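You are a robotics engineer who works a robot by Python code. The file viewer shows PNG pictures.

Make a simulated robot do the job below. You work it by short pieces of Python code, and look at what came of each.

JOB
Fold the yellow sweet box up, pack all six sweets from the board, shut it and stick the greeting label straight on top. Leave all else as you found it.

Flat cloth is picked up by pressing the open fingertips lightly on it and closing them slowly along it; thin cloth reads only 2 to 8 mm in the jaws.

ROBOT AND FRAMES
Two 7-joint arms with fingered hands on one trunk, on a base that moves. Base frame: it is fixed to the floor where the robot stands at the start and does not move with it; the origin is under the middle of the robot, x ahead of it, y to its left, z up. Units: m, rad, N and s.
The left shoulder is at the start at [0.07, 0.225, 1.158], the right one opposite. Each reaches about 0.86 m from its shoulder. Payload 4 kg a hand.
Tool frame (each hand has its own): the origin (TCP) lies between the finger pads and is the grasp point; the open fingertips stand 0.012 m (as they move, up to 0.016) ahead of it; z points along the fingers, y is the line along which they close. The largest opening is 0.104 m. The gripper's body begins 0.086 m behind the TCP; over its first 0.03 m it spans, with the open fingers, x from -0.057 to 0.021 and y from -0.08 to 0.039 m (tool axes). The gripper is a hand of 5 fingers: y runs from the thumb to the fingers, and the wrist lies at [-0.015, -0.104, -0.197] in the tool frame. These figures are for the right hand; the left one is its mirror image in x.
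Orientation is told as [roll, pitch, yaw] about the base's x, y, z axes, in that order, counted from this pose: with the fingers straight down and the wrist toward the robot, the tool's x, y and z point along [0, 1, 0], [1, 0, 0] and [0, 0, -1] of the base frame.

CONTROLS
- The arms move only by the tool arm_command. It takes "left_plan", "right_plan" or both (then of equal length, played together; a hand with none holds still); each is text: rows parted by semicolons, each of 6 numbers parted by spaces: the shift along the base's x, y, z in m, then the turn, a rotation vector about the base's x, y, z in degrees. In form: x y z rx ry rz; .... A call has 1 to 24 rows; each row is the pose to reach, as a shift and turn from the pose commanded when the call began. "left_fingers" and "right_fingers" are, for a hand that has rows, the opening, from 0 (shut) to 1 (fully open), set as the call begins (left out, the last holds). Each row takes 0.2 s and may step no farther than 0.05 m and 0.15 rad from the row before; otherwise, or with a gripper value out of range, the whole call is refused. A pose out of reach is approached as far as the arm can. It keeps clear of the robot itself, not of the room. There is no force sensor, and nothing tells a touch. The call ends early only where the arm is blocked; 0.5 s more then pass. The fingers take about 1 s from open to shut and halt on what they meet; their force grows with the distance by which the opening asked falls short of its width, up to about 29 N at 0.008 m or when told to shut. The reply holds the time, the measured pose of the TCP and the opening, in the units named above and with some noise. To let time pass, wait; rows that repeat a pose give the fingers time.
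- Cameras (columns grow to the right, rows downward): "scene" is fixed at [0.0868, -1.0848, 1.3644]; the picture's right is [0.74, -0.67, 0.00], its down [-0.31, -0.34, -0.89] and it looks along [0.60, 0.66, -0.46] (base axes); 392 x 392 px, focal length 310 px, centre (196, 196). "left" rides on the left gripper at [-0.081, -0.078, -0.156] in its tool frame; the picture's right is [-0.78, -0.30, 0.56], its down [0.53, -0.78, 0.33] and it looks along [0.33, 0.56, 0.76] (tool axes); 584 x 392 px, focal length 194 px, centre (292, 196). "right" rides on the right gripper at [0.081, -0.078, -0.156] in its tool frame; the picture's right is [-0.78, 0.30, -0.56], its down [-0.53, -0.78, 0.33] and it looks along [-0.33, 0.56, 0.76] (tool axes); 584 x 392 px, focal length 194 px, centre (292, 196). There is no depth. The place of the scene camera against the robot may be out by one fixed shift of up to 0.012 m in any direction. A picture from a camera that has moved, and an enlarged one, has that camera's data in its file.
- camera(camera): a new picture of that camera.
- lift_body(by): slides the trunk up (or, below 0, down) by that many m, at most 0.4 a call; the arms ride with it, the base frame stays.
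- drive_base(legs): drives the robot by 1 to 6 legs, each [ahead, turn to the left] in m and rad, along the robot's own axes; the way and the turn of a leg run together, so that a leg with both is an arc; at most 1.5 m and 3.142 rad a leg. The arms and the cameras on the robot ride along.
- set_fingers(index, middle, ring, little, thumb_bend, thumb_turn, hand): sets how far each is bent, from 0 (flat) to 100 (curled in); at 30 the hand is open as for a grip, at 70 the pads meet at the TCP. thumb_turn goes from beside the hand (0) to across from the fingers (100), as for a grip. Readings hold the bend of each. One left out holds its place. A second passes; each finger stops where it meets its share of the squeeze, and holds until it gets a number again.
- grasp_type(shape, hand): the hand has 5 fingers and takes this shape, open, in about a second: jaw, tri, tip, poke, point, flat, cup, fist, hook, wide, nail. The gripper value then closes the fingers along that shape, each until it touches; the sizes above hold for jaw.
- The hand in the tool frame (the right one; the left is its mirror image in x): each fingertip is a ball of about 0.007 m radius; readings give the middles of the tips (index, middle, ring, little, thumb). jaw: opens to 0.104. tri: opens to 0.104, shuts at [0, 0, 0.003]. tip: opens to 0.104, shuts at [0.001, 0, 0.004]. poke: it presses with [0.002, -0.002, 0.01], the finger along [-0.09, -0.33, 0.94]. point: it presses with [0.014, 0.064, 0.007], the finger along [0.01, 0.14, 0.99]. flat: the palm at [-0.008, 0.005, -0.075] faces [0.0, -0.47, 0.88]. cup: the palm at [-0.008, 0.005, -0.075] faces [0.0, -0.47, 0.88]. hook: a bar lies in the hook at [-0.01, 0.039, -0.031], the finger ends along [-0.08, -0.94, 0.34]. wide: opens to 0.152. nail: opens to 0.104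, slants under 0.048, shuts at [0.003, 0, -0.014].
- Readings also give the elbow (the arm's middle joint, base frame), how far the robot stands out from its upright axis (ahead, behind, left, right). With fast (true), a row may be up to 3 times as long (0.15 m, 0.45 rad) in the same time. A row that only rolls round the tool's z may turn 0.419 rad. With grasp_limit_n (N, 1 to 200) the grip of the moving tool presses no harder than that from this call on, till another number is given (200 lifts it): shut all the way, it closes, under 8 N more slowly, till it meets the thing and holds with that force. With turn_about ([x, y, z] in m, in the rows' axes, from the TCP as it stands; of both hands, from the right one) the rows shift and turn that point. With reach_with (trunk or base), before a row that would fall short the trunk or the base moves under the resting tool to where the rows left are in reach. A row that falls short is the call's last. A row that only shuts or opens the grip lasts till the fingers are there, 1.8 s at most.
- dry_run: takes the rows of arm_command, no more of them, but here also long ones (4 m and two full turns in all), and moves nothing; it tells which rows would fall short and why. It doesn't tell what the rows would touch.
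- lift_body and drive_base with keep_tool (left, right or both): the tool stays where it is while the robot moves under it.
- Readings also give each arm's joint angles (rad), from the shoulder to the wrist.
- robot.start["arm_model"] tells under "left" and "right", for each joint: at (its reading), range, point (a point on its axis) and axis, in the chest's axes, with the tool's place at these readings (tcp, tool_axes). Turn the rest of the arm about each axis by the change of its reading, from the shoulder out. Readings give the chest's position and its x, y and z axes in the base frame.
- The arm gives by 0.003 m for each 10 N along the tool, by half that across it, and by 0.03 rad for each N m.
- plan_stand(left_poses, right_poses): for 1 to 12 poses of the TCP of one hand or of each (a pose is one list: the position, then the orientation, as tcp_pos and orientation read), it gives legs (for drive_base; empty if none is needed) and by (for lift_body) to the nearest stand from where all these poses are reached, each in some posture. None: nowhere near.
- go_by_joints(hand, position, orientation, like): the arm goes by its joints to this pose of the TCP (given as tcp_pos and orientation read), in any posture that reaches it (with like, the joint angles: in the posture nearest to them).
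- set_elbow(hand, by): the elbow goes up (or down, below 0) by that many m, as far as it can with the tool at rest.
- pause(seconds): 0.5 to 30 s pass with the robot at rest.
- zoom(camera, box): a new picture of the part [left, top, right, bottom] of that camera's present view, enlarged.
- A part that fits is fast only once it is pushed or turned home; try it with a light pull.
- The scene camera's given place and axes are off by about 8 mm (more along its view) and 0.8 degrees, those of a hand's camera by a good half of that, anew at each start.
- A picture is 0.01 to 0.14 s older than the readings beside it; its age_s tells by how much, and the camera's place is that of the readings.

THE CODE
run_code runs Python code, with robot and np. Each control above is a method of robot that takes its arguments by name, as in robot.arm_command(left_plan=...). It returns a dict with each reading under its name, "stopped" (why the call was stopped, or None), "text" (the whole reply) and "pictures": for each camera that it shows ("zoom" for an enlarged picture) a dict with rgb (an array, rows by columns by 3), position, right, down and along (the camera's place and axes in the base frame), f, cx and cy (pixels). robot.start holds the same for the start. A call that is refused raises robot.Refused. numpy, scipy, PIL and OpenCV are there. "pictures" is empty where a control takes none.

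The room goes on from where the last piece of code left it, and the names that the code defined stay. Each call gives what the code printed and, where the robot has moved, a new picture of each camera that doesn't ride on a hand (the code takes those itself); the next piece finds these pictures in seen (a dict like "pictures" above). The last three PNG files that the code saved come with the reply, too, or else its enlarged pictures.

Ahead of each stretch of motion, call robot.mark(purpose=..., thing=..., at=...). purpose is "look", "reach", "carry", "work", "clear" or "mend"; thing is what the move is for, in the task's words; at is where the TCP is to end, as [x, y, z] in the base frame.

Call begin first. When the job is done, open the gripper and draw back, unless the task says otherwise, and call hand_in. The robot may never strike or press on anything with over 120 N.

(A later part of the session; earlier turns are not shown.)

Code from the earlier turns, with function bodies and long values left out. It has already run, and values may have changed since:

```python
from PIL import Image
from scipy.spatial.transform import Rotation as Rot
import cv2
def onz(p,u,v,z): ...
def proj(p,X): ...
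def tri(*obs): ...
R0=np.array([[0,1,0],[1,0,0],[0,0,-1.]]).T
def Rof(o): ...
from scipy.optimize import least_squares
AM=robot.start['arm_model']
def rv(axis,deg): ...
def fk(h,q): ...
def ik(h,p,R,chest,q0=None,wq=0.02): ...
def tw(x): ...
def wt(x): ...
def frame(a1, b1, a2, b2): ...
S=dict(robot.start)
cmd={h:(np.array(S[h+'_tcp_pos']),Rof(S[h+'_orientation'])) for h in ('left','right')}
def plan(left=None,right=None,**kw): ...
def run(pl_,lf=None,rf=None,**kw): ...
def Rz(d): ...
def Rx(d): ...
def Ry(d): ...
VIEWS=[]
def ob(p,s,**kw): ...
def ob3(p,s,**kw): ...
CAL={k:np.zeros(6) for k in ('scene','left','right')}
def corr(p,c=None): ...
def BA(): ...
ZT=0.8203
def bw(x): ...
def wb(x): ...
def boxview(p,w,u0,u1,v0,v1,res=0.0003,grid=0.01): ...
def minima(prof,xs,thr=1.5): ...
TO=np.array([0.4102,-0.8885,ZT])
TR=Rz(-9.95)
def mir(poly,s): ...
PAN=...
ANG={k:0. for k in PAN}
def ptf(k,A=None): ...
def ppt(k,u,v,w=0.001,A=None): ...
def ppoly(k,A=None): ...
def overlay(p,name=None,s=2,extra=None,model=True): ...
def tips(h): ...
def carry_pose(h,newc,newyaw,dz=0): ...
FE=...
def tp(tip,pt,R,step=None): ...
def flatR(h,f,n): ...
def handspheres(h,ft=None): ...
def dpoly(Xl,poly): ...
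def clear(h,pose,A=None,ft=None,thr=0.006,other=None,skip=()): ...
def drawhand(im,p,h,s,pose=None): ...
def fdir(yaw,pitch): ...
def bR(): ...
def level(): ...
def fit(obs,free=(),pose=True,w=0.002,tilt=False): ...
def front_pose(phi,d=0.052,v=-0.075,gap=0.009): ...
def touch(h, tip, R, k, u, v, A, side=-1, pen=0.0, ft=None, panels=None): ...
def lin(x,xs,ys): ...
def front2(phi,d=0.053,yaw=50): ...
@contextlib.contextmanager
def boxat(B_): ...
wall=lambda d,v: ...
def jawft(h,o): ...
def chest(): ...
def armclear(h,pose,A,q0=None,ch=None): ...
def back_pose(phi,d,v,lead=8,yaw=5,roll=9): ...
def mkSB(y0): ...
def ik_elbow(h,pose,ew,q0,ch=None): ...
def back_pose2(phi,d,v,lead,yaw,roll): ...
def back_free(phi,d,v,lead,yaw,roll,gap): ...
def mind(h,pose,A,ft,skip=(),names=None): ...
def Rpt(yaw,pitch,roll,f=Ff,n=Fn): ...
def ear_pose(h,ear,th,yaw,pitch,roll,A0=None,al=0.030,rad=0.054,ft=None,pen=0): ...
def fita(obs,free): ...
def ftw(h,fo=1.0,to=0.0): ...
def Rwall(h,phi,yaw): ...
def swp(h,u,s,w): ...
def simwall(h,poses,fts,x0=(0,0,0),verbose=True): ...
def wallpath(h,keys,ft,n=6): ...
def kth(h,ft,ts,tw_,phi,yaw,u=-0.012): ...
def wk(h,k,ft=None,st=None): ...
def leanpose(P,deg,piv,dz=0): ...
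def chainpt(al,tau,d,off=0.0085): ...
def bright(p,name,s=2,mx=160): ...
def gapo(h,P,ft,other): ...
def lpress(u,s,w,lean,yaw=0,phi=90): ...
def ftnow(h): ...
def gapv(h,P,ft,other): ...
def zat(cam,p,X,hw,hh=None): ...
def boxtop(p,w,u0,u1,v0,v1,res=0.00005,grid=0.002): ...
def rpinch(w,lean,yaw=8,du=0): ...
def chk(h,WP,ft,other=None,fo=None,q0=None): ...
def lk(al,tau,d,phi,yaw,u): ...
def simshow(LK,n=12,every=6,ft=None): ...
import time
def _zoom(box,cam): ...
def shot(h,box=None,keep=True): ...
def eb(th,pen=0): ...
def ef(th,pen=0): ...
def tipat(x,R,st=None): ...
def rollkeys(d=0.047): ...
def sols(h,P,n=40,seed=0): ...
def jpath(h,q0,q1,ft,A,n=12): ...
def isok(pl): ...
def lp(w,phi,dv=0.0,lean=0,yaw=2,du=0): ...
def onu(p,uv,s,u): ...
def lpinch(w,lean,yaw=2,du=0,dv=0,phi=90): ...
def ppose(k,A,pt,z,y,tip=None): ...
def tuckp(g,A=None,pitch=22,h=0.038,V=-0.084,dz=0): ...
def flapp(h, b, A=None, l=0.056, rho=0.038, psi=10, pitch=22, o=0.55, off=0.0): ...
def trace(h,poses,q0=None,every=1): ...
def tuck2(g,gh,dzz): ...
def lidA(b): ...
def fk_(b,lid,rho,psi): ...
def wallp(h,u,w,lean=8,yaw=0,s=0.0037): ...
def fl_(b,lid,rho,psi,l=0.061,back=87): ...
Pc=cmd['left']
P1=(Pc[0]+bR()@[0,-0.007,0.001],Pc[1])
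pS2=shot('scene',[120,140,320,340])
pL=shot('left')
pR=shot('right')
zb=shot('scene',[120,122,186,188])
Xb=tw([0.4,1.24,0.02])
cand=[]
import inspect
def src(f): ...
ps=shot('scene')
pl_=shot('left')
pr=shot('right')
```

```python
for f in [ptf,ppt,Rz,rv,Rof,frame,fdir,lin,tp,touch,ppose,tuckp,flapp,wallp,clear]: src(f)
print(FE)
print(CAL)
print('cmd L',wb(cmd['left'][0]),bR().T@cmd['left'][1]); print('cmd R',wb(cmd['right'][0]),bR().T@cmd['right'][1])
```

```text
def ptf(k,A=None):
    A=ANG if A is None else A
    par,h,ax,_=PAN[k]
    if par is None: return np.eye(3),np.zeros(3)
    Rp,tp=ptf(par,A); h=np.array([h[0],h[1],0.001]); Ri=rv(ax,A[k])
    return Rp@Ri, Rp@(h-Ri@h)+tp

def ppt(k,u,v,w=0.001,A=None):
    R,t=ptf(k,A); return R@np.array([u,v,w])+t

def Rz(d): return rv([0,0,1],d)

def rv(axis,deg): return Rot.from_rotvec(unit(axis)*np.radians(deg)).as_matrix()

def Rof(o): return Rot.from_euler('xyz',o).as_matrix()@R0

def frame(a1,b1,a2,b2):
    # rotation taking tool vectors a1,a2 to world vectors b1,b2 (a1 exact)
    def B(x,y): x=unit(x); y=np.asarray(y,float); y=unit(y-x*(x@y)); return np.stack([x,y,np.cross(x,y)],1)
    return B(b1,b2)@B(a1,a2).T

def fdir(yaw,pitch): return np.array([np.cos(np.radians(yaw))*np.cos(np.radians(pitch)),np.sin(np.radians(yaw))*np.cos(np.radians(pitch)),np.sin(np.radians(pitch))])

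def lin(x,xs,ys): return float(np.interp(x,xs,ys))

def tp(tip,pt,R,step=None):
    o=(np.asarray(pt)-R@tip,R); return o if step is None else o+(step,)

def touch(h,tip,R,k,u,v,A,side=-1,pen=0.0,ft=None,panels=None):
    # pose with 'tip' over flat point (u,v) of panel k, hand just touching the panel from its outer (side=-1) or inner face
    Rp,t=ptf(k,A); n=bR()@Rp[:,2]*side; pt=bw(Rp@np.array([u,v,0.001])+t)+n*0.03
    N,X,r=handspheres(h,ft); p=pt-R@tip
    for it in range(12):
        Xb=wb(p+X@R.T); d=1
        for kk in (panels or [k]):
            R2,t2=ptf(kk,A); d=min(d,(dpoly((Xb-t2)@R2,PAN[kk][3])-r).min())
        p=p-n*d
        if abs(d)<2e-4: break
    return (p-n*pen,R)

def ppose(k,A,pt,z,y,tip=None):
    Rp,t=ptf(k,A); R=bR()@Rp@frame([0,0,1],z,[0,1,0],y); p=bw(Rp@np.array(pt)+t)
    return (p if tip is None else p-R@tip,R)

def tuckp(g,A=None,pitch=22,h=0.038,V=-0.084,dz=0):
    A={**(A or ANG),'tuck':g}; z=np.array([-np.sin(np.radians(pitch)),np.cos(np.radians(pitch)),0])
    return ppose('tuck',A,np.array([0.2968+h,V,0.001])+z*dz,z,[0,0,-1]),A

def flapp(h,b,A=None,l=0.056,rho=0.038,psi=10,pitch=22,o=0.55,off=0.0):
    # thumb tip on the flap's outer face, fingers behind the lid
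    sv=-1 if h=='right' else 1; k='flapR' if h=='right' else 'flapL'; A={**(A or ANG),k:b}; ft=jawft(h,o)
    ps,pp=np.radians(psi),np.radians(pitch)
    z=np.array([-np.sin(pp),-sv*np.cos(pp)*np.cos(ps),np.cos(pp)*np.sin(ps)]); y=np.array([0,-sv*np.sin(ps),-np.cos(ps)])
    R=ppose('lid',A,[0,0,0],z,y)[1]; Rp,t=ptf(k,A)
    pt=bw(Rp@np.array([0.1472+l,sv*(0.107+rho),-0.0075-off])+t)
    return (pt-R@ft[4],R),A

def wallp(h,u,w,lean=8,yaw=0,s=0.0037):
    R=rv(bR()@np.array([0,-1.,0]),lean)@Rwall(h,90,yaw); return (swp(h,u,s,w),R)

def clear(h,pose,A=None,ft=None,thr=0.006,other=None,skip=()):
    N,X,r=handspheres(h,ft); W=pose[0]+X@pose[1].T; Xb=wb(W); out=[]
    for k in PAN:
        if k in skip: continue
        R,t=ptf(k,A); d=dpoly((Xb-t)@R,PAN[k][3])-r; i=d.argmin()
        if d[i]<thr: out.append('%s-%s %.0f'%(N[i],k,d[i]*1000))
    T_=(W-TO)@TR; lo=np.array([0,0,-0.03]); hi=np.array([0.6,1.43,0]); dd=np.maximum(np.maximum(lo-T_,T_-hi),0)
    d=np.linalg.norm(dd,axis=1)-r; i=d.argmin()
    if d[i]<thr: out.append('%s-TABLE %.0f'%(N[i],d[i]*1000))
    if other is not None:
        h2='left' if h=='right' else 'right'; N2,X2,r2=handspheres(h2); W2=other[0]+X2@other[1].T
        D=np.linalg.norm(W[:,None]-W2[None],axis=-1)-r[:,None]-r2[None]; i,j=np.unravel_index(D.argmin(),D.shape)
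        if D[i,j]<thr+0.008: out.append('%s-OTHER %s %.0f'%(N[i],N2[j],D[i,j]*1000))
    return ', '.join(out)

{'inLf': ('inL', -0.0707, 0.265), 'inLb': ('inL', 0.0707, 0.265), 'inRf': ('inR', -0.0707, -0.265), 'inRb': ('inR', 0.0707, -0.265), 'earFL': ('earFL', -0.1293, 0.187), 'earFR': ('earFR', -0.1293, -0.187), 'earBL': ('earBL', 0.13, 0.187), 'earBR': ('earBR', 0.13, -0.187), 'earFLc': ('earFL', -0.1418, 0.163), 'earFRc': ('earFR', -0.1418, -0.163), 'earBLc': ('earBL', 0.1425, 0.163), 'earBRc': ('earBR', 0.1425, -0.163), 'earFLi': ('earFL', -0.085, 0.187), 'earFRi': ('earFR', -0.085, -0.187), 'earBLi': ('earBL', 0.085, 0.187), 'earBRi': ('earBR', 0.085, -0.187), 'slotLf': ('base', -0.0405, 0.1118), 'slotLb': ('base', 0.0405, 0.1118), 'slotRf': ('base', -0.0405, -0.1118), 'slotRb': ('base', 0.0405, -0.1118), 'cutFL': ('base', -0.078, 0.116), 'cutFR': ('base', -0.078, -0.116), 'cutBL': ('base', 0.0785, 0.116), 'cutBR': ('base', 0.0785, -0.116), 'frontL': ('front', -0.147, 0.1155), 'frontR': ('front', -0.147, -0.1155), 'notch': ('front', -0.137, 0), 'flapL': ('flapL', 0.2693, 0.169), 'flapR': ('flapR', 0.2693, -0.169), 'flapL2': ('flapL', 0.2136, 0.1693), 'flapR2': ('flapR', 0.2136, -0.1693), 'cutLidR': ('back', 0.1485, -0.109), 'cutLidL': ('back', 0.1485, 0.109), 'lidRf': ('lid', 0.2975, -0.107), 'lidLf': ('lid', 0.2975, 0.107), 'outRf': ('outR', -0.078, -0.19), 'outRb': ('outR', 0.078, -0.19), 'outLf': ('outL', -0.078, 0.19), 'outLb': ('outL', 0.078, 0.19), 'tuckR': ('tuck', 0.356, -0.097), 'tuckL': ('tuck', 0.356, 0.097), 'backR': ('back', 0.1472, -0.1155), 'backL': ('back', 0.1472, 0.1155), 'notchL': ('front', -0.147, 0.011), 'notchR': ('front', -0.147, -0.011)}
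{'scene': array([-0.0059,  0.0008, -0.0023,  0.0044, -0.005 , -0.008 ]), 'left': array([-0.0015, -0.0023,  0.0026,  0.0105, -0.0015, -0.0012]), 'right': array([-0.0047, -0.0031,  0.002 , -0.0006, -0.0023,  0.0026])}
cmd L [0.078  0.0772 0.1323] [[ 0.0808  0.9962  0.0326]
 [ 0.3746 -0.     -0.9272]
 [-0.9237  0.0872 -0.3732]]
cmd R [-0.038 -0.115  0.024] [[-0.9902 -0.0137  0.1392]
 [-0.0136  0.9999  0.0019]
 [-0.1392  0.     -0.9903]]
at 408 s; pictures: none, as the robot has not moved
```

```python
for i,v in enumerate(VIEWS):
    print(i,v['cam'] if isinstance(v,dict) else type(v), np.round(v['position'],3) if isinstance(v,dict) else '', v['f'] if isinstance(v,dict) else '', np.asarray(v['rgb']).shape)
def tabview(p,z,a0,a1,b0,b1,res=0.0005,grid=0.05):
    as_=np.arange(a1,a0,-res); bs=np.arange(b1,b0,-res); A_,B_=np.meshgrid(as_,bs,indexing='ij')
    W=TO+np.stack([A_,B_,np.full_like(A_,z)],-1)@TR.T
    uv=proj(corr(p),W).astype(np.float32)
    im=cv2.remap(np.asarray(p['rgb']).astype(np.uint8),uv[...,0]-0.5,uv[...,1]-0.5,cv2.INTER_CUBIC)
    if grid:
        for x in np.arange(np.ceil(a0/grid)*grid,a1,grid):
            r=int((a1-x)/res); cv2.line(im,(0,r),(im.shape[1],r),(0,200,255),1); cv2.putText(im,'%.2f'%x,(2,r-2),0,0.45,(255,255,255),1)
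        for y in np.arange(np.ceil(b0/grid)*grid,b1,grid):
            c=int((b1-y)/res); cv2.line(im,(c,0),(c,im.shape[0]),(0,200,255),1); cv2.putText(im,'%.2f'%y,(c+2,12),0,0.45,(255,255,255),1)
    return im
print(TO)
Image.fromarray(tabview(VIEWS[0],0.025,0.0,0.62,0.8,1.46,res=0.0007)).save('a.png')
Image.fromarray(tabview(zb,0.028,0.2,0.62,1.0,1.46,res=0.0005)).save('b.png')
bright(VIEWS[0],'c.png',2,220)
```

```text
0.871  0.983] 194.1 (392, 584, 3)
60 scene [ 0.087 -1.085  1.364] 523.7 (392, 392, 3)
61 left [ 0.297 -0.929  0.962] 194.1 (392, 584, 3)
62 scene [ 0.087 -1.085  1.364] 523.7 (392, 392, 3)
63 left [ 0.298 -0.93   0.96 ] 194.1 (392, 584, 3)
64 right [ 0.543 -1.058  1.01 ] 194.1 (392, 584, 3)
65 scene [ 0.087 -1.085  1.364] 523.7 (392, 392, 3)
66 right [ 0.495 -1.059  0.99 ] 194.1 (392, 584, 3)
67 scene [ 0.087 -1.085  1.364] 523.7 (392, 392, 3)
68 right [ 0.556 -1.148  1.058] 194.1 (392, 584, 3)
69 scene [ 0.087 -1.085  1.364] 1735.8 (392, 392, 3)
70 scene [ 0.087 -1.085  1.364] 1735.8 (392, 392, 3)
71 scene [ 0.087 -1.085  1.364] 523.7 (392, 392, 3)
72 right [ 0.554 -1.146  1.058] 194.1 (392, 584, 3)
73 left [ 0.405 -0.688  0.984] 194.1 (392, 584, 3)
74 scene [ 0.087 -1.085  1.364] 310.0 (392, 392, 3)
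75 right [ 0.554 -1.146  1.058] 194.1 (392, 584, 3)
76 left [ 0.405 -0.688  0.984] 194.1 (392, 584, 3)
77 scene [ 0.087 -1.085  1.364] 632.8 (392, 392, 3)
78 right [ 0.388 -0.98   0.928] 194.1 (392, 584, 3)
79 left [ 0.406 -0.688  0.985] 194.1 (392, 584, 3)
80 scene [ 0.087 -1.085  1.364] 632.8 (392, 392, 3)
81 right [ 0.39  -1.076  0.914] 194.1 (392, 584, 3)
82 left [ 0.405 -0.688  0.984] 194.1 (392, 584, 3)
83 scene [ 0.087 -1.085  1.364] 632.8 (392, 392, 3)
84 right [ 0.203 -1.134  0.734] 194.1 (392, 584, 3)
85 left [ 0.406 -0.688  0.985] 194.1 (392, 584, 3)
86 left [ 0.406 -0.688  0.985] 760.9 (392, 584, 3)
87 scene [ 0.087 -1.085  1.364] 632.8 (392, 392, 3)
88 right [ 0.424 -1.094  0.916] 194.1 (392, 584, 3)
89 left [ 0.406 -0.689  0.984] 380.5 (392, 584, 3)
90 scene [ 0.087 -1.085  1.364] 972.0 (392, 392, 3)
91 scene [ 0.087 -1.085  1.364] 632.8 (392, 392, 3)
92 right [ 0.183 -0.962  0.879] 194.1 (392, 584, 3)
93 left [ 0.406 -0.689  0.984] 380.5 (392, 584, 3)
94 left [ 0.406 -0.69   0.984] 380.5 (392, 584, 3)
95 scene [ 0.087 -1.085  1.364] 523.7 (392, 392, 3)
96 right [ 0.541 -1.106  1.039] 194.1 (392, 584, 3)
97 left [ 0.372 -0.695  0.961] 194.1 (392, 584, 3)
98 scene [ 0.087 -1.085  1.364] 523.7 (392, 392, 3)
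99 left [ 0.413 -0.689  0.988] 194.1 (392, 584, 3)
100 scene [ 0.087 -1.085  1.364] 523.7 (392, 392, 3)
101 left [ 0.413 -0.69   0.988] 194.1 (392, 584, 3)
102 right [ 0.428 -1.195  0.898] 194.1 (392, 584, 3)
103 scene [ 0.087 -1.085  1.364] 2025.1 (392, 392, 3)
104 left [ 0.413 -0.688  0.987] 760.9 (392, 584, 3)
105 scene [ 0.087 -1.085  1.364] 632.8 (392, 392, 3)
106 left [ 0.413 -0.688  0.987] 422.7 (392, 584, 3)
107 right [ 0.419 -1.069  1.003] 194.1 (392, 584, 3)
108 scene [ 0.087 -1.085  1.364] 632.8 (392, 392, 3)
109 left [ 0.412 -0.69   0.987] 422.7 (392, 584, 3)
110 right [ 0.416 -1.012  1.025] 194.1 (392, 584, 3)
111 scene [ 0.087 -1.085  1.364] 2025.1 (392, 392, 3)
112 left [ 0.413 -0.689  0.988] 1087.0 (392, 584, 3)
113 right [ 0.416 -1.012  1.025] 845.5 (392, 584, 3)
114 scene [ 0.087 -1.085  1.364] 2025.1 (392, 392, 3)
115 left [ 0.414 -0.688  0.986] 422.7 (392, 584, 3)
116 right [ 0.405 -1.062  0.985] 760.9 (392, 584, 3)
117 scene [ 0.087 -1.085  1.364] 523.7 (392, 392, 3)
118 left [ 0.511 -0.494  1.063] 194.1 (392, 584, 3)
119 right [ 0.406 -1.07   0.971] 194.1 (392, 584, 3)
120 scene [ 0.087 -1.085  1.364] 1350.1 (392, 392, 3)
121 scene [ 0.087 -1.085  1.364] 632.8 (392, 392, 3)
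122 left [ 0.511 -0.494  1.063] 634.1 (392, 584, 3)
123 right [ 0.426 -1.009  1.018] 475.6 (392, 584, 3)
124 scene [ 0.087 -1.085  1.364] 1215.1 (392, 392, 3)
125 left [ 0.511 -0.494  1.063] 634.1 (392, 584, 3)
126 right [ 0.425 -1.01   1.018] 475.6 (392, 584, 3)
127 left [ 0.511 -0.494  1.063] 1170.7 (392, 584, 3)
128 scene [ 0.087 -1.085  1.364] 463.8 (392, 392, 3)
129 left [ 0.511 -0.494  1.063] 194.1 (392, 584, 3)
130 left [ 0.511 -0.494  1.063] 1170.7 (392, 584, 3)
131 scene [ 0.087 -1.085  1.364] 463.8 (392, 392, 3)
132 left [ 0.511 -0.494  1.063] 194.1 (392, 584, 3)
133 scene [ 0.087 -1.085  1.364] 463.8 (392, 392, 3)
134 left [ 0.523 -0.298  0.971] 194.1 (392, 584, 3)
135 right [ 0.454 -0.947  1.018] 194.1 (392, 584, 3)
136 left [ 0.523 -0.298  0.971] 1014.6 (392, 584, 3)
137 scene [ 0.087 -1.085  1.364] 2430.1 (392, 392, 3)
138 scene [ 0.087 -1.085  1.364] 1215.1 (392, 392, 3)
139 left [ 0.358 -0.733  1.026] 194.1 (392, 584, 3)
140 right [ 0.454 -0.948  1.017] 475.6 (392, 584, 3)
141 left [ 0.358 -0.733  1.026] 845.5 (392, 584, 3)
142 left [ 0.359 -0.732  1.015] 845.5 (392, 584, 3)
143 scene [ 0.087 -1.085  1.364] 2025.1 (392, 392, 3)
144 left [ 0.358 -0.728  1.014] 1268.2 (392, 584, 3)
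145 scene [ 0.087 -1.085  1.364] 2025.1 (392, 392, 3)
146 left [ 0.358 -0.728  1.014] 951.2 (392, 584, 3)
147 scene [ 0.087 -1.085  1.364] 463.8 (392, 392, 3)
148 left [ 0.358 -0.728  1.014] 194.1 (392, 584, 3)
149 right [ 0.453 -0.947  1.018] 194.1 (392, 584, 3)
150 left [ 0.358 -0.728  1.014] 1902.3 (392, 584, 3)
151 scene [ 0.087 -1.085  1.364] 463.8 (392, 392, 3)
152 right [ 0.454 -0.947  1.02 ] 585.3 (392, 584, 3)
153 left [ 0.296 -0.698  0.961] 194.1 (392, 584, 3)
154 scene [ 0.087 -1.085  1.364] 463.8 (392, 392, 3)
155 right [ 0.442 -0.93   0.99 ] 585.3 (392, 584, 3)
156 scene [ 0.087 -1.085  1.364] 2025.1 (392, 392, 3)
157 scene [ 0.087 -1.085  1.364] 463.8 (392, 392, 3)
158 right [ 0.442 -0.93   0.991] 585.3 (392, 584, 3)
159 scene [ 0.087 -1.085  1.364] 2025.1 (392, 392, 3)
160 right [ 0.444 -0.93   0.991] 585.3 (392, 584, 3)
161 left [ 0.38  -0.723  1.04 ] 1087.0 (392, 584, 3)
162 right [ 0.442 -0.929  0.99 ] 585.3 (392, 584, 3)
163 left [ 0.372 -0.707  1.002] 1087.0 (392, 584, 3)
164 scene [ 0.087 -1.085  1.364] 2025.1 (392, 392, 3)
165 left [ 0.37  -0.71   0.998] 1087.0 (392, 584, 3)
166 scene [ 0.087 -1.085  1.364] 2025.1 (392, 392, 3)
167 left [ 0.494 -0.315  0.947] 194.1 (392, 584, 3)
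168 left [ 0.494 -0.315  0.946] 1180.9 (392, 584, 3)
169 left [ 0.494 -0.315  0.946] 3105.8 (392, 584, 3)
170 left [ 0.494 -0.315  0.946] 3105.8 (392, 584, 3)
171 scene [ 0.087 -1.085  1.364] 310.0 (392, 392, 3)
172 right [ 0.443 -0.929  0.99 ] 194.1 (392, 584, 3)
173 scene [ 0.087 -1.085  1.364] 3037.7 (392, 392, 3)
174 right [ 0.443 -0.929  0.99 ] 2536.4 (392, 584, 3)
175 left [ 0.47  -0.615  0.954] 194.1 (392, 584, 3)
176 right [ 0.38  -0.916  1.002] 194.1 (392, 584, 3)
177 scene [ 0.087 -1.085  1.364] 310.0 (392, 392, 3)
178 left [ 0.47  -0.615  0.954] 755.7 (392, 584, 3)
179 scene [ 0.087 -1.085  1.364] 1735.8 (392, 392, 3)
180 right [ 0.38  -0.916  1.002] 755.7 (392, 584, 3)
181 left [ 0.47  -0.615  0.954] 194.1 (392, 584, 3)
182 right [ 0.38  -0.915  1.003] 194.1 (392, 584, 3)
183 left [ 0.47  -0.615  0.954] 629.8 (392, 584, 3)
184 right [ 0.38  -0.915  1.003] 755.7 (392, 584, 3)
185 left [ 0.47  -0.615  0.953] 194.1 (392, 584, 3)
186 scene [ 0.087 -1.085  1.364] 310.0 (392, 392, 3)
187 left [ 0.47  -0.615  0.953] 755.7 (392, 584, 3)
188 scene [ 0.087 -1.085  1.364] 1735.8 (392, 392, 3)
189 left [ 0.47  -0.615  0.953] 194.1 (392, 584, 3)
190 scene [ 0.087 -1.085  1.364] 310.0 (392, 392, 3)
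191 left [ 0.47  -0.615  0.953] 755.7 (392, 584, 3)
192 scene [ 0.087 -1.085  1.364] 1735.8 (392, 392, 3)
193 left [ 0.47  -0.615  0.953] 2699.1 (392, 584, 3)
194 left [ 0.468 -0.615  0.954] 194.1 (392, 584, 3)
195 scene [ 0.087 -1.085  1.364] 310.0 (392, 392, 3)
196 left [ 0.468 -0.615  0.954] 755.7 (392, 584, 3)
197 scene [ 0.087 -1.085  1.364] 1735.8 (392, 392, 3)
198 left [ 0.468 -0.615  0.954] 2699.1 (392, 584, 3)
199 left [ 0.469 -0.615  0.953] 194.1 (392, 584, 3)
200 scene [ 0.087 -1.085  1.364] 310.0 (392, 392, 3)
201 scene [ 0.087 -1.085  1.364] 1735.8 (392, 392, 3)
202 left [ 0.469 -0.615  0.953] 2699.1 (392, 584, 3)
203 scene [ 0.087 -1.085  1.364] 463.8 (392, 392, 3)
204 left [ 0.494 -0.313  0.946] 194.1 (392, 584, 3)
205 right [ 0.474 -0.95   1.019] 194.1 (392, 584, 3)
206 scene [ 0.087 -1.085  1.364] 310.0 (392, 392, 3)
207 left [ 0.494 -0.313  0.946] 194.1 (392, 584, 3)
208 right [ 0.474 -0.95   1.019] 194.1 (392, 584, 3)
209 left [ 0.494 -0.313  0.946] 951.2 (392, 584, 3)
210 scene [ 0.087 -1.085  1.364] 607.5 (392, 392, 3)
[ 0.4102 -0.8885  0.8203]
at 408 s; pictures: a.png, b.png, c.png
```

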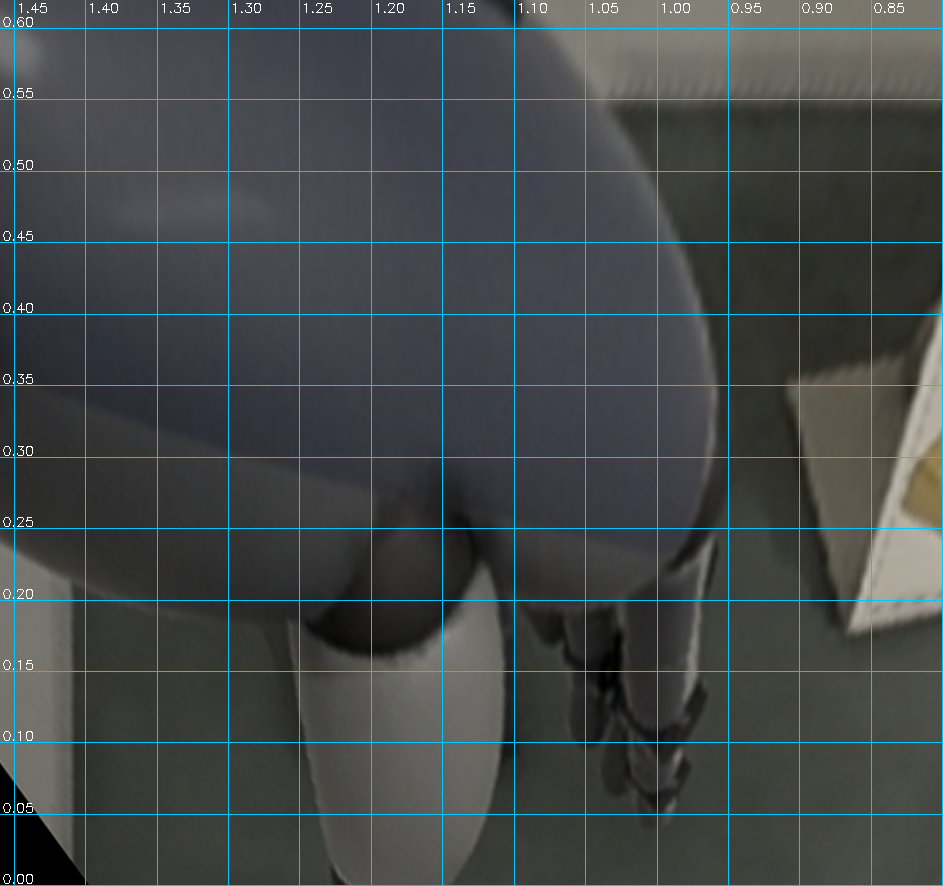

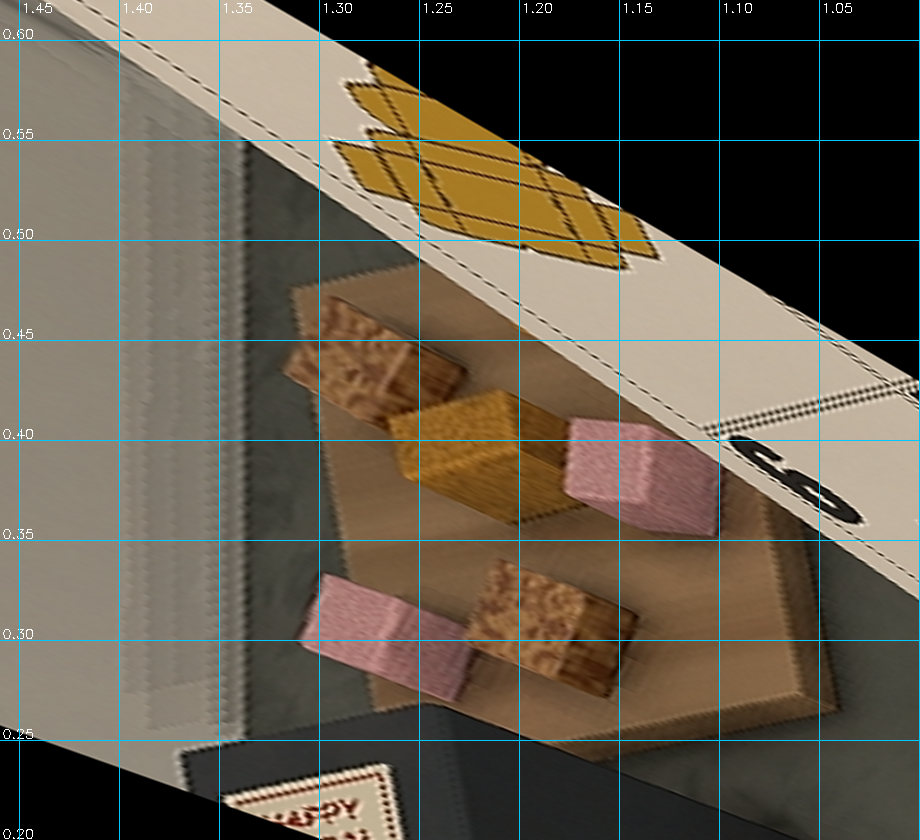

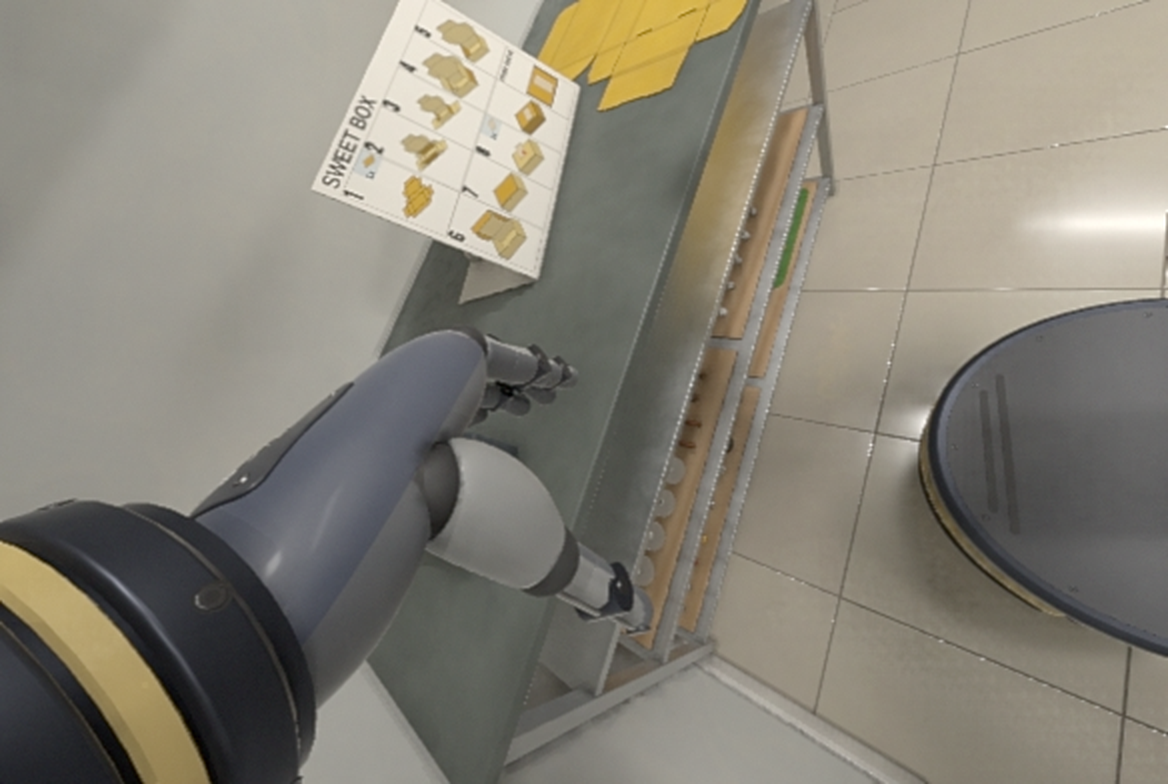

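```python
def robpose():
    x,y,hd=S['robot x, y, heading']; return np.array([x,y,0.]),np.degrees(hd)
def rb(x):  # robot frame -> world
    o,hd=robpose(); return o+Rz(hd)@np.asarray(x,float)
def br(x):
    o,hd=robpose(); return Rz(-hd)@(np.asarray(x,float)-o)
def stand(a,b,hd): 
    o=tw([a,b,0]); o[2]=0; return o,hd-9.95
def tonow(P,st):  # pose at a future stand -> equivalent pose at the present stand
    o,hd=robpose(); Rd=Rz(hd-st[1]); return (o+Rd@(P[0]-st[0]),Rd@P[1])
def Rdown(yaw,phi=90,roll=0):
    # fingers down, y along table yaw; phi<90 tilts the fingers forward
    return TR@Rz(yaw)@rv([1,0,0],roll)@rv([0,1,0],-(90-phi))@R0
ST=stand(-0.315,0.80,-15)
p0,Rl=cmd['left']
print('now',br(p0),wb(p0))
W1=(p0+bR()@np.array([-0.004,0.062,0.0]),Rl)
for ready in [(0.44,0.27,1.0),(0.42,0.25,1.0),(0.40,0.25,0.98)]:
  for yw in (0,20):
    W2=(rb(ready),Rz(yw)@Rl)
    q,e,ea,pts=ik('left',*W2,chest(),S['left_joint angles']); print(ready,yw,np.round(q,2),round(e,3),'elbow',np.round(br(pts[3]),3),'r',round(np.hypot(*br(pts[3])[:2]),3),'wrist',np.round(br(pts[5]),3))
# sweets
ch=(ST[0]+[0,0,1.12],Rz(ST[1]))
for nm,ab in dict(pinkA=(0.318,1.30),brownA=(0.322,1.223),orange=(0.40,1.23),pinkB=(0.399,1.174),brownB=(0.452,1.312),or2=(0.47,1.22)).items():
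    for yw in (-20,10,40):
        q,e,ea,pts=ik('left',tw([*ab,0.02]),Rdown(yw),ch,[0.98,1.26,-0.41,1.0,1.27,-1.3,0.34]); print(nm,yw,np.round(q,2),round(e,3),np.round(wt(pts[3]),2))
for ab in [(0.09,0.61),(0.09,0.73),(0.13,0.61),(0.06,0.73)]:
  for z in (0.012,0.11):
    for yw in (-25,4):
        q,e,ea,pts=ik('left',tw([*ab,z]),Rdown(yw),ch,[0.98,1.26,-0.41,1.8,1.27,-1.5,0.34]); print(ab,z,yw,np.round(q,2),round(e,3),np.round(wt(pts[3]),2))
```

```text
now [0.5126 0.1428 0.9526] [0.078  0.0772 0.1323]
(0.44, 0.27, 1.0) 0 [-0.18  0.78  0.55  2.24  1.61 -1.01  0.79] 0.0 elbow [0.045 0.465 0.873] r 0.467 wrist [0.298 0.435 1.051]
(0.44, 0.27, 1.0) 20 [-0.32  0.74  0.57  2.49  1.05 -0.91  1.31] 0.0 elbow [0.012 0.455 0.868] r 0.455 wrist [0.251 0.378 1.05 ]
(0.42, 0.25, 1.0) 0 [-0.24  0.76  0.58  2.34  1.57 -0.99  0.85] 0.0 elbow [0.03  0.46  0.869] r 0.461 wrist [0.278 0.415 1.051]
(0.42, 0.25, 1.0) 20 [-0.36  0.74  0.58  2.49  1.14 -0.87  1.24] 0.013 elbow [0.003 0.455 0.87 ] r 0.455 wrist [0.248 0.379 1.045]
(0.4, 0.25, 0.98) 0 [-0.34  0.68  0.63  2.37  1.59 -1.    0.77] 0.0 elbow [0.001 0.441 0.858] r 0.441 wrist [0.258 0.415 1.031]
(0.4, 0.25, 0.98) 20 [-0.49  0.66  0.63  2.49  1.24 -0.79  1.07] 0.017 elbow [-0.035  0.438  0.867] r 0.439 wrist [0.231 0.386 1.019]
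pinkA -20 [ 0.46  1.51 -0.66  1.21  1.93 -0.8  -0.59] 0.0 [-0.08  1.31  0.28]
pinkA 10 [ 0.57  1.58 -0.84  1.45  1.34 -0.7   0.45] 0.0 [-0.09  1.31  0.3 ]
pinkA 40 [ 0.54  1.48 -0.71  1.52  0.91 -1.08  1.17] 0.0 [-0.07  1.31  0.27]
brownA -20 [ 0.51  1.5  -0.69  1.45  1.68 -0.75 -0.24] 0.0 [-0.07  1.31  0.28]
brownA 10 [ 0.54  1.51 -0.74  1.63  1.08 -0.85  0.73] 0.0 [-0.07  1.31  0.28]
brownA 40 [ 0.53  1.34 -0.61  1.66  0.76 -1.3   1.28] 0.0 [-0.05  1.29  0.23]
orange -20 [ 0.73  1.11 -0.46  1.04  1.38 -1.07 -0.44] 0.0 [-0.    1.25  0.2 ]
orange 10 [ 0.7   1.18 -0.58  1.26  0.99 -1.03  0.42] 0.0 [-0.01  1.26  0.21]
orange 40 [ 0.78  1.08 -0.62  1.29  0.64 -1.32  1.02] 0.0 [0.01 1.24 0.19]
pinkB -20 [ 0.72  1.11 -0.53  1.21  1.3  -1.04 -0.23] 0.0 [-0.    1.25  0.19]
pinkB 10 [ 0.71  1.13 -0.6   1.38  0.88 -1.1   0.57] 0.0 [-0.01  1.25  0.2 ]
pinkB 40 [ 0.8   1.01 -0.65  1.38  0.57 -1.42  1.12] 0.0 [0.02 1.23 0.18]
brownB -20 [ 1.29  0.86 -0.49  0.13  1.23 -1.06 -1.04] 0.01 [0.08 1.18 0.26]
brownB 10 [ 1.05  0.97 -0.6   0.59  1.05 -0.96 -0.12] 0.0 [0.05 1.21 0.22]
brownB 40 [ 1.06  0.95 -0.71  0.71  0.67 -1.09  0.67] 0.0 [0.06 1.2  0.21]
or2 -20 [ 1.15  0.83 -0.54  0.45  1.22 -1.09 -0.72] 0.0 [0.08 1.17 0.22]
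or2 10 [ 1.    0.93 -0.66  0.84  0.91 -1.02  0.2 ] 0.0 [0.05 1.2  0.2 ]
or2 40 [ 1.06  0.86 -0.74  0.86  0.57 -1.21  0.87] 0.0 [0.07 1.18 0.2 ]
(0.09, 0.61) 0.012 -25 [ 0.85  0.1  -1.21  1.95  0.28 -1.82  1.16] 0.0 [0.06 0.95 0.09]
(0.09, 0.61) 0.012 4 [ 1.17  0.01 -1.51  1.8   0.59 -1.99  1.91] 0.0 [0.1  0.9  0.17]
(0.09, 0.61) 0.11 -25 [ 1.09  0.05 -1.14  1.99  0.52 -1.99  1.22] 0.0 [0.1  0.92 0.15]
(0.09, 0.61) 0.11 4 [ 1.51 -0.   -1.5   1.84  0.96 -1.99  2.02] 0.0 [0.12 0.89 0.28]
(0.09, 0.73) 0.012 -25 [ 0.7   0.43 -1.08  2.3   0.31 -1.83  1.09] 0.0 [0.04 1.06 0.07]
(0.09, 0.73) 0.012 4 [ 1.21  0.36 -1.57  2.2   0.64 -1.99  2.  ] 0.0 [0.12 1.02 0.19]
(0.09, 0.73) 0.11 -25 [ 1.07  0.41 -1.08  2.35  0.69 -1.99  1.27] 0.0 [0.11 1.04 0.16]
(0.09, 0.73) 0.11 4 [ 1.55  0.34 -1.52  2.24  1.03 -1.99  2.1 ] 0.0 [0.14 1.01 0.29]
(0.13, 0.61) 0.012 -25 [ 0.88  0.13 -1.16  1.86  0.32 -1.73  1.09] 0.0 [0.07 0.96 0.1 ]
(0.13, 0.61) 0.012 4 [ 1.02  0.02 -1.32  1.73  0.37 -1.99  1.65] 0.0 [0.08 0.91 0.13]
(0.13, 0.61) 0.11 -25 [ 1.11  0.09 -1.1   1.9   0.54 -1.9   1.14] 0.0 [0.1  0.93 0.16]
(0.13, 0.61) 0.11 4 [ 1.43  0.04 -1.42  1.77  0.83 -1.99  1.85] 0.0 [0.13 0.91 0.26]
(0.06, 0.73) 0.012 -25 [ 0.68  0.4  -1.13  2.36  0.26 -1.9   1.13] 0.0 [0.03 1.05 0.06]
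(0.06, 0.73) 0.012 4 [ 1.31  0.3  -1.69  2.25  0.74 -1.99  2.19] 0.0 [0.13 0.99 0.21]
(0.06, 0.73) 0.11 -25 [ 1.19  0.41 -1.21  2.41  0.77 -1.99  1.46] 0.0 [0.12 1.03 0.19]
(0.06, 0.73) 0.11 4 [ 1.61  0.28 -1.57  2.3   1.12 -1.99  2.25] 0.0 [0.14 0.99 0.31]
at 408 s; pictures: none, as the robot has not moved
```

```python
def ikz(h,p,R,ch,ez,q0=None,w=1.0):
    # IK with preferred elbow height ez (relative to shoulder)
    cp,cR=ch; pl_=cR.T@(p-cp); Rl=cR.T@R; rg=np.array(AM[h]['range']); q0=np.array([0.9,0.9,-0.5,1.8,1.1,-1.3,0.5] if q0 is None else q0)
    def f(q):
        a,b,pts=fk(h,q); return np.r_[(a-pl_)*20,Rot.from_matrix(b@Rl.T).as_rotvec()*4,w*(pts[3][2]-ez),0.003*(q-q0)]
    s=least_squares(f,q0,bounds=(rg[:,0]+0.02,rg[:,1]-0.02)); a,b,pts=fk(h,s.x)
    return s.x,np.linalg.norm(a-pl_),pts@cR.T+cp,min((s.x-rg[:,0]).min(),(rg[:,1]-s.x).min())
for cz in (1.12,1.2):
  ch=(ST[0]+[0,0,cz],Rz(ST[1]))
  for b in (0.56,0.66,0.74):
    for yw in (-60,-35,-10):
        s=''
        for z,phi in ((0.012,90),(0.11,85),(0.012,75)):
            q,e,pts,m=ikz('left',tw([0.10,b,z]),Rdown(yw,phi),ch,-0.10); s+=' | %s e%.0f el%s'%(np.round(q[[1,3,4,5,6]],1),e*1000,np.round(wt(pts[3]),2))
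        print(cz,b,yw,s)
  for nm,ab in dict(brownB=(0.452,1.312),or2=(0.47,1.22)).items():
    for yw in (-20,10,40):
        print(cz,nm,yw,[ (phi,round(ikz('left',tw([*ab,0.02]),Rdown(yw,phi),ch,-0.1)[1],3),round(ikz('left',tw([*ab,0.02]),Rdown(yw,phi),ch,-0.1)[0][3],2)) for phi in (90,80)])
```

```text
1.12 0.56 -60  | [ 0.2  1.8  0.8 -1.2  0.9] e0 el[0.12 0.96 0.2 ] | [ 0.2  1.9  0.8 -1.4  0.8] e0 el[0.12 0.96 0.2 ] | [ 0.3  1.9  0.4 -1.   1.1] e0 el[0.13 1.   0.2 ]
1.12 0.56 -35  | [ 0.1  1.8  0.6 -1.5  1.3] e0 el[0.12 0.93 0.2 ] | [ 0.1  1.9  0.6 -1.7  1.2] e0 el[0.11 0.92 0.2 ] | [ 0.1  1.9  0.3 -1.5  1.6] e0 el[0.12 0.94 0.2 ]
1.12 0.56 -10  | [-0.   1.7  0.6 -1.7  1.7] e0 el[0.1  0.89 0.2 ] | [-0.1  1.8  0.6 -2.   1.6] e0 el[0.1  0.87 0.21] | [-0.1  1.8  0.4 -1.8  1.9] e0 el[0.1  0.87 0.2 ]
1.12 0.66 -60  | [ 0.5  2.1  0.8 -1.2  0.9] e0 el[0.12 1.06 0.2 ] | [ 0.5  2.2  0.9 -1.4  0.8] e0 el[0.12 1.06 0.2 ] | [ 0.6  2.2  0.4 -1.   1.1] e0 el[0.11 1.1  0.2 ]
1.12 0.66 -35  | [ 0.4  2.1  0.6 -1.5  1.4] e0 el[0.12 1.03 0.2 ] | [ 0.3  2.2  0.7 -1.7  1.2] e0 el[0.13 1.01 0.2 ] | [ 0.4  2.2  0.3 -1.5  1.6] e0 el[0.12 1.04 0.2 ]
1.12 0.66 -10  | [ 0.2  2.   0.6 -1.8  1.8] e0 el[0.13 0.98 0.2 ] | [ 0.2  2.1  0.7 -2.   1.7] e0 el[0.13 0.96 0.24] | [ 0.2  2.1  0.4 -1.9  1.9] e0 el[0.12 0.96 0.2 ]
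1.12 0.74 -60  | [ 0.8  2.3  0.8 -1.1  0.8] e0 el[0.09 1.15 0.2 ] | [ 0.8  2.4  1.  -1.3  0.7] e0 el[0.09 1.14 0.2 ] | [ 0.9  2.3  0.4 -0.9  0.9] e0 el[0.06 1.19 0.2 ]
1.12 0.74 -35  | [ 0.7  2.3  0.6 -1.4  1.3] e0 el[0.11 1.11 0.2 ] | [ 0.6  2.4  0.7 -1.7  1.2] e0 el[0.11 1.1  0.2 ] | [ 0.7  2.4  0.2 -1.4  1.5] e0 el[0.1  1.13 0.2 ]
1.12 0.74 -10  | [ 0.5  2.3  0.6 -1.8  1.8] e0 el[0.12 1.06 0.2 ] | [ 0.4  2.4  0.8 -2.   1.7] e0 el[0.13 1.04 0.24] | [ 0.4  2.3  0.3 -1.9  1.9] e0 el[0.12 1.04 0.2 ]
1.12 brownB -20 [(90, np.float64(0.01), np.float64(0.14)), (80, np.float64(0.003), np.float64(0.16))]
1.12 brownB 10 [(90, np.float64(0.0), np.float64(0.59)), (80, np.float64(0.0), np.float64(0.87))]
1.12 brownB 40 [(90, np.float64(0.0), np.float64(0.71)), (80, np.float64(0.0), np.float64(0.96))]
1.12 or2 -20 [(90, np.float64(0.0), np.float64(0.45)), (80, np.float64(0.0), np.float64(0.71))]
1.12 or2 10 [(90, np.float64(0.0), np.float64(0.84)), (80, np.float64(0.0), np.float64(1.06))]
1.12 or2 40 [(90, np.float64(0.0), np.float64(0.86)), (80, np.float64(0.0), np.float64(1.06))]
1.2 0.56 -60  | [ 0.2  1.7  0.7 -1.   1. ] e0 el[0.12 0.95 0.28] | [ 0.2  1.9  0.7 -1.2  0.9] e0 el[0.12 0.97 0.28] | [ 0.2  1.8  0.2 -0.8  1.4] e0 el[0.13 0.98 0.28]
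1.2 0.56 -35  | [ 0.1  1.7  0.6 -1.3  1.5] e0 el[0.12 0.92 0.28] | [ 0.1  1.9  0.6 -1.5  1.4] e0 el[0.12 0.93 0.28] | [ 0.1  1.8  0.2 -1.3  1.8] e0 el[0.12 0.92 0.28]
1.2 0.56 -10  | [-0.1  1.6  0.6 -1.5  1.9] e0 el[0.1  0.88 0.28] | [-0.1  1.7  0.5 -1.8  1.7] e0 el[0.1  0.88 0.28] | [-0.1  1.6  0.4 -1.7  2.1] e0 el[0.09 0.86 0.28]
1.2 0.66 -60  | [ 0.5  2.   0.6 -1.   1. ] e0 el[0.12 1.05 0.28] | [ 0.5  2.1  0.7 -1.1  0.9] e0 el[0.12 1.08 0.28] | [ 0.6  2.1  0.1 -0.8  1.4] e0 el[0.11 1.08 0.28]
1.2 0.66 -35  | [ 0.4  2.   0.5 -1.3  1.5] e0 el[0.13 1.02 0.28] | [ 0.4  2.2  0.5 -1.5  1.4] e0 el[0.12 1.03 0.28] | [ 0.4  2.1  0.1 -1.3  1.8] e0 el[0.13 1.02 0.28]
1.2 0.66 -10  | [ 0.2  1.9  0.6 -1.6  1.9] e0 el[0.12 0.97 0.28] | [ 0.2  2.1  0.6 -1.9  1.8] e0 el[0.12 0.97 0.28] | [ 0.1  2.   0.3 -1.7  2.1] e0 el[0.12 0.94 0.28]
1.2 0.74 -60  | [ 0.7  2.1  0.6 -0.9  0.9] e0 el[0.09 1.14 0.28] | [ 0.8  2.3  0.7 -1.1  0.8] e0 el[0.08 1.16 0.28] | [ 0.8  2.2  0.1 -0.7  1.3] e0 el[0.08 1.17 0.28]
1.2 0.74 -35  | [ 0.6  2.2  0.4 -1.3  1.5] e0 el[0.11 1.1  0.28] | [ 0.7  2.4  0.5 -1.5  1.3] e0 el[0.1  1.12 0.28] | [ 0.6  2.3 -0.  -1.3  1.7] e0 el[0.11 1.1  0.28]
1.2 0.74 -10  | [ 0.5  2.1  0.5 -1.6  1.9] e0 el[0.12 1.05 0.28] | [ 0.5  2.3  0.5 -1.9  1.8] e0 el[0.12 1.05 0.28] | [ 0.4  2.2  0.2 -1.8  2.1] e0 el[0.13 1.02 0.28]
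1.2 brownB -20 [(90, np.float64(0.018), np.float64(0.13)), (80, np.float64(0.012), np.float64(0.13))]
1.2 brownB 10 [(90, np.float64(0.0), np.float64(0.26)), (80, np.float64(0.0), np.float64(0.69))]
1.2 brownB 40 [(90, np.float64(0.0), np.float64(0.5)), (80, np.float64(0.0), np.float64(0.8))]
1.2 or2 -20 [(90, np.float64(0.004), np.float64(0.13)), (80, np.float64(0.0), np.float64(0.46))]
1.2 or2 10 [(90, np.float64(0.0), np.float64(0.68)), (80, np.float64(0.0), np.float64(0.91))]
1.2 or2 40 [(90, np.float64(0.0), np.float64(0.7)), (80, np.float64(0.0), np.float64(0.91))]
at 408 s; pictures: none, as the robot has not moved
```

```python
c=corr(ps)
TLc=wt(onz(c,549/3,346/3,1.084)); TRc=wt(onz(c,808/3,402/3,1.084)); BLc=wt(onz(c,473/3,545/3,ZT)); print(TLc,TRc,BLc)
c0=corr(VIEWS[0]); X,e=tri((c,549/3,346/3),(c0,311/2,188/2)); print('TL tri',wt(X),e); TLc=wt(X)
X,e=tri((c,473/3,545/3),(c0,539/2,279/2)); print('BL tri',wt(X),e)
BLc=np.array([0.20,0.845,0]); BRc=np.array([0.305,0.44,0]); TRc=TLc+BRc-BLc
CARD=np.array([BLc+(BRc-BLc)*s+(TLc-BLc)*t for s in np.linspace(0,1,42) for t in np.linspace(0,1,30)]+[BLc+np.array([0.155,0.04,0])*s*(1-t)+(TLc-BLc)*t*0.6 for s in np.linspace(0,1,12) for t in np.linspace(0,1,12)])
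from scipy.spatial import cKDTree
CARDT=cKDTree(CARD)
def envd(W,r=0):
    T_=(np.asarray(W)-TO)@TR; r=np.zeros(len(T_))+r
    def bx(lo,hi): return (np.linalg.norm(np.maximum(np.maximum(np.array(lo)-T_,T_-np.array(hi)),0),axis=1)-r).min()
    return dict(card=(CARDT.query(T_)[0]-r).min(),disp=bx([0.05,1.09,0],[0.225,1.23,0.075]),wall=(1.425-T_[:,1]-r).min(),table=bx([0,0,-0.8],[0.6,1.43,0]))
def armspheres(h,q,ch):
    _,_,pts=fk(h,q); pts=pts@ch[1].T+ch[0]
    X=[pts[1]+(pts[3]-pts[1])*t for t in np.linspace(0.2,1,7)]+[pts[3]+(pts[5]-pts[3])*t for t in np.linspace(0,1,10)]+[pts[6]]
    return np.array(X),np.r_[np.full(7,0.062),np.linspace(0.058,0.042,10),0.042]
def boxpts(A=None):
    out=[]
    for k in PAN:
        R,t=ptf(k,A); P=np.array(PAN[k][3]); P=np.c_[P,np.zeros(len(P))]@R.T+t
        for i in range(len(P)): out+=[P[i]+(P[(i+1)%len(P)]-P[i])*s for s in np.linspace(0,1,8)]
    return np.array(out)
o,hd=robpose()
p0,Rl=cmd['left']
WL1=(p0+bR()@np.array([-0.004,0.062,0.0]),Rl)
WL2=(rb([0.42,0.25,1.0]),Rl)
cc=rb([0.395,-0.02,ZT]); cyaw=hd+15
PR=carry_pose('right',cc,cyaw,dz=0.0135+0.055)
ql=ik('left',*WL2,chest(),S['left_joint angles'])[0]; qr,e,_,_=ik('right',*PR,chest(),S['right_joint angles']); print(np.round(qr,2),e)
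parts={}
for h,P,q,ft in (('left',WL2,ql,jawft('left',0.55)),('right',PR,qr,None)):
    N,X,r=handspheres(h,ft); Xa,ra=armspheres(h,q,chest()); parts[h]=(np.array([br(x) for x in np.r_[P[0]+X@P[1].T,Xa]]),np.r_[r,ra])
with boxat(dict(c=cc+[0,0,0.055],yaw=cyaw,tilt=np.zeros(3))): parts['box']=(np.array([br(x) for x in bw(boxpts({**ANG,'flapL':90}))]),0)
def sweep(legs,dz):
    x=o.copy(); h=hd; best={}
    for d,t in legs:
        for i in range(30):
            x=x+Rz(h+np.degrees(t)/60)@[d/30,0,0]; h+=np.degrees(t)/30
            for k,(X,r) in list(parts.items())+[('base',(np.array([[0,0,0.15-dz]]),0.28))]:
                for n_,v in envd(x+X@Rz(h).T+[0,0,dz],r).items():
                    if v<best.get((k,n_),1): best[(k,n_)]=v
    print('end',np.round(wt(x)[:2],3),round(h+9.95,1),{k:round(float(v),3) for k,v in best.items() if v<0.12})
def legs_to(st,bulge=0):
    o,hd=robpose(); d=st[0]-o; ch_=np.degrees(np.arctan2(d[1],d[0])); L=np.hypot(*d[:2]); b=np.radians(bulge)
    return [[0,round(np.radians(ch_+bulge-hd),4)],[round(L*(b/np.sin(b) if b else 1),4),round(-2*b,4)],[0,round(np.radians(st[1]-ch_+bulge),4)]]
for bl in (0,12): 
    lg=legs_to(ST,bl); print(lg); sweep(lg,0.08)
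```

```text
[0.3432 0.8719 0.2637] [0.4506 0.4818 0.2637] [0.2092 0.8624 0.    ]
TL tri [0.3509 0.885  0.2627] [np.float64(0.002252162005981088), np.float64(0.0022521620059806546)]
BL tri [0.2038 0.852  0.0042] [np.float64(0.0011396633253832292), np.float64(0.0011396633253833027)]
[ 1.02  0.97 -0.88  2.16  1.8  -1.37 -0.81] 8.067643330925005e-06
[[0, np.float64(1.3764)], [np.float64(0.7387), np.float64(-0.0)], [0, np.float64(-1.7778)]]
end [-0.315  0.8  ] -15.0 {('left', 'wall'): 0.059, ('right', 'card'): 0.047, ('box', 'card'): 0.071, ('box', 'disp'): 0.06, ('base', 'table'): 0.035, ('right', 'disp'): 0.097}
[[0, np.float64(1.5858)], [np.float64(0.7441), np.float64(-0.4189)], [0, np.float64(-1.5684)]]
end [-0.315  0.8  ] -15.0 {('left', 'wall'): 0.059, ('right', 'card'): 0.048, ('box', 'card'): 0.072, ('box', 'disp'): 0.06, ('base', 'table'): 0.035, ('right', 'disp'): 0.097}
at 408 s; pictures: none, as the robot has not moved
```

```python
pl=plan(left=[WL1+(0.02,),WL2])
pl['left']=[cmd['left']]*2+pl['left']
ok,t=isok(pl); print(ok,t,len(pl['left']))
for P in pl['left'][2:]: print(np.round(wb(P[0]),3),clear('left',P,{**ANG,'flapL':92},jawft('left',0.55)))
if ok:
    robot.mark(purpose='clear',thing='left lid flap of the sweet box',at=[float(x) for x in WL2[0]])
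    run(pl,lf=0.55)
    ps=shot('scene',[120,130,340,350]); pl_=shot('left'); pr=shot('right')
    overlay(ps,'a.png',3,model=False); overlay(pl_,'b.png',2,model=False); overlay(pr,'c.png',2,model=False)
```

```text
True every row is in reach 9
[0.077 0.087 0.132] thumb-flapL -7
[0.076 0.105 0.132] thumb-flapL -5
[0.075 0.124 0.132] 
[0.069 0.144 0.136] 
[0.044 0.166 0.153] 
[0.019 0.188 0.171] 
[0.007 0.199 0.18 ] 
left T [0.0246 0.3687 0.179 ] err mm [-1.1  0.2 -0.7] deg 0.37 w 0.0576 q [-0.57  1.03  0.67  2.35  1.72 -0.64  0.82]
at 415 s; pictures: scene, a.png, b.png, c.png
```

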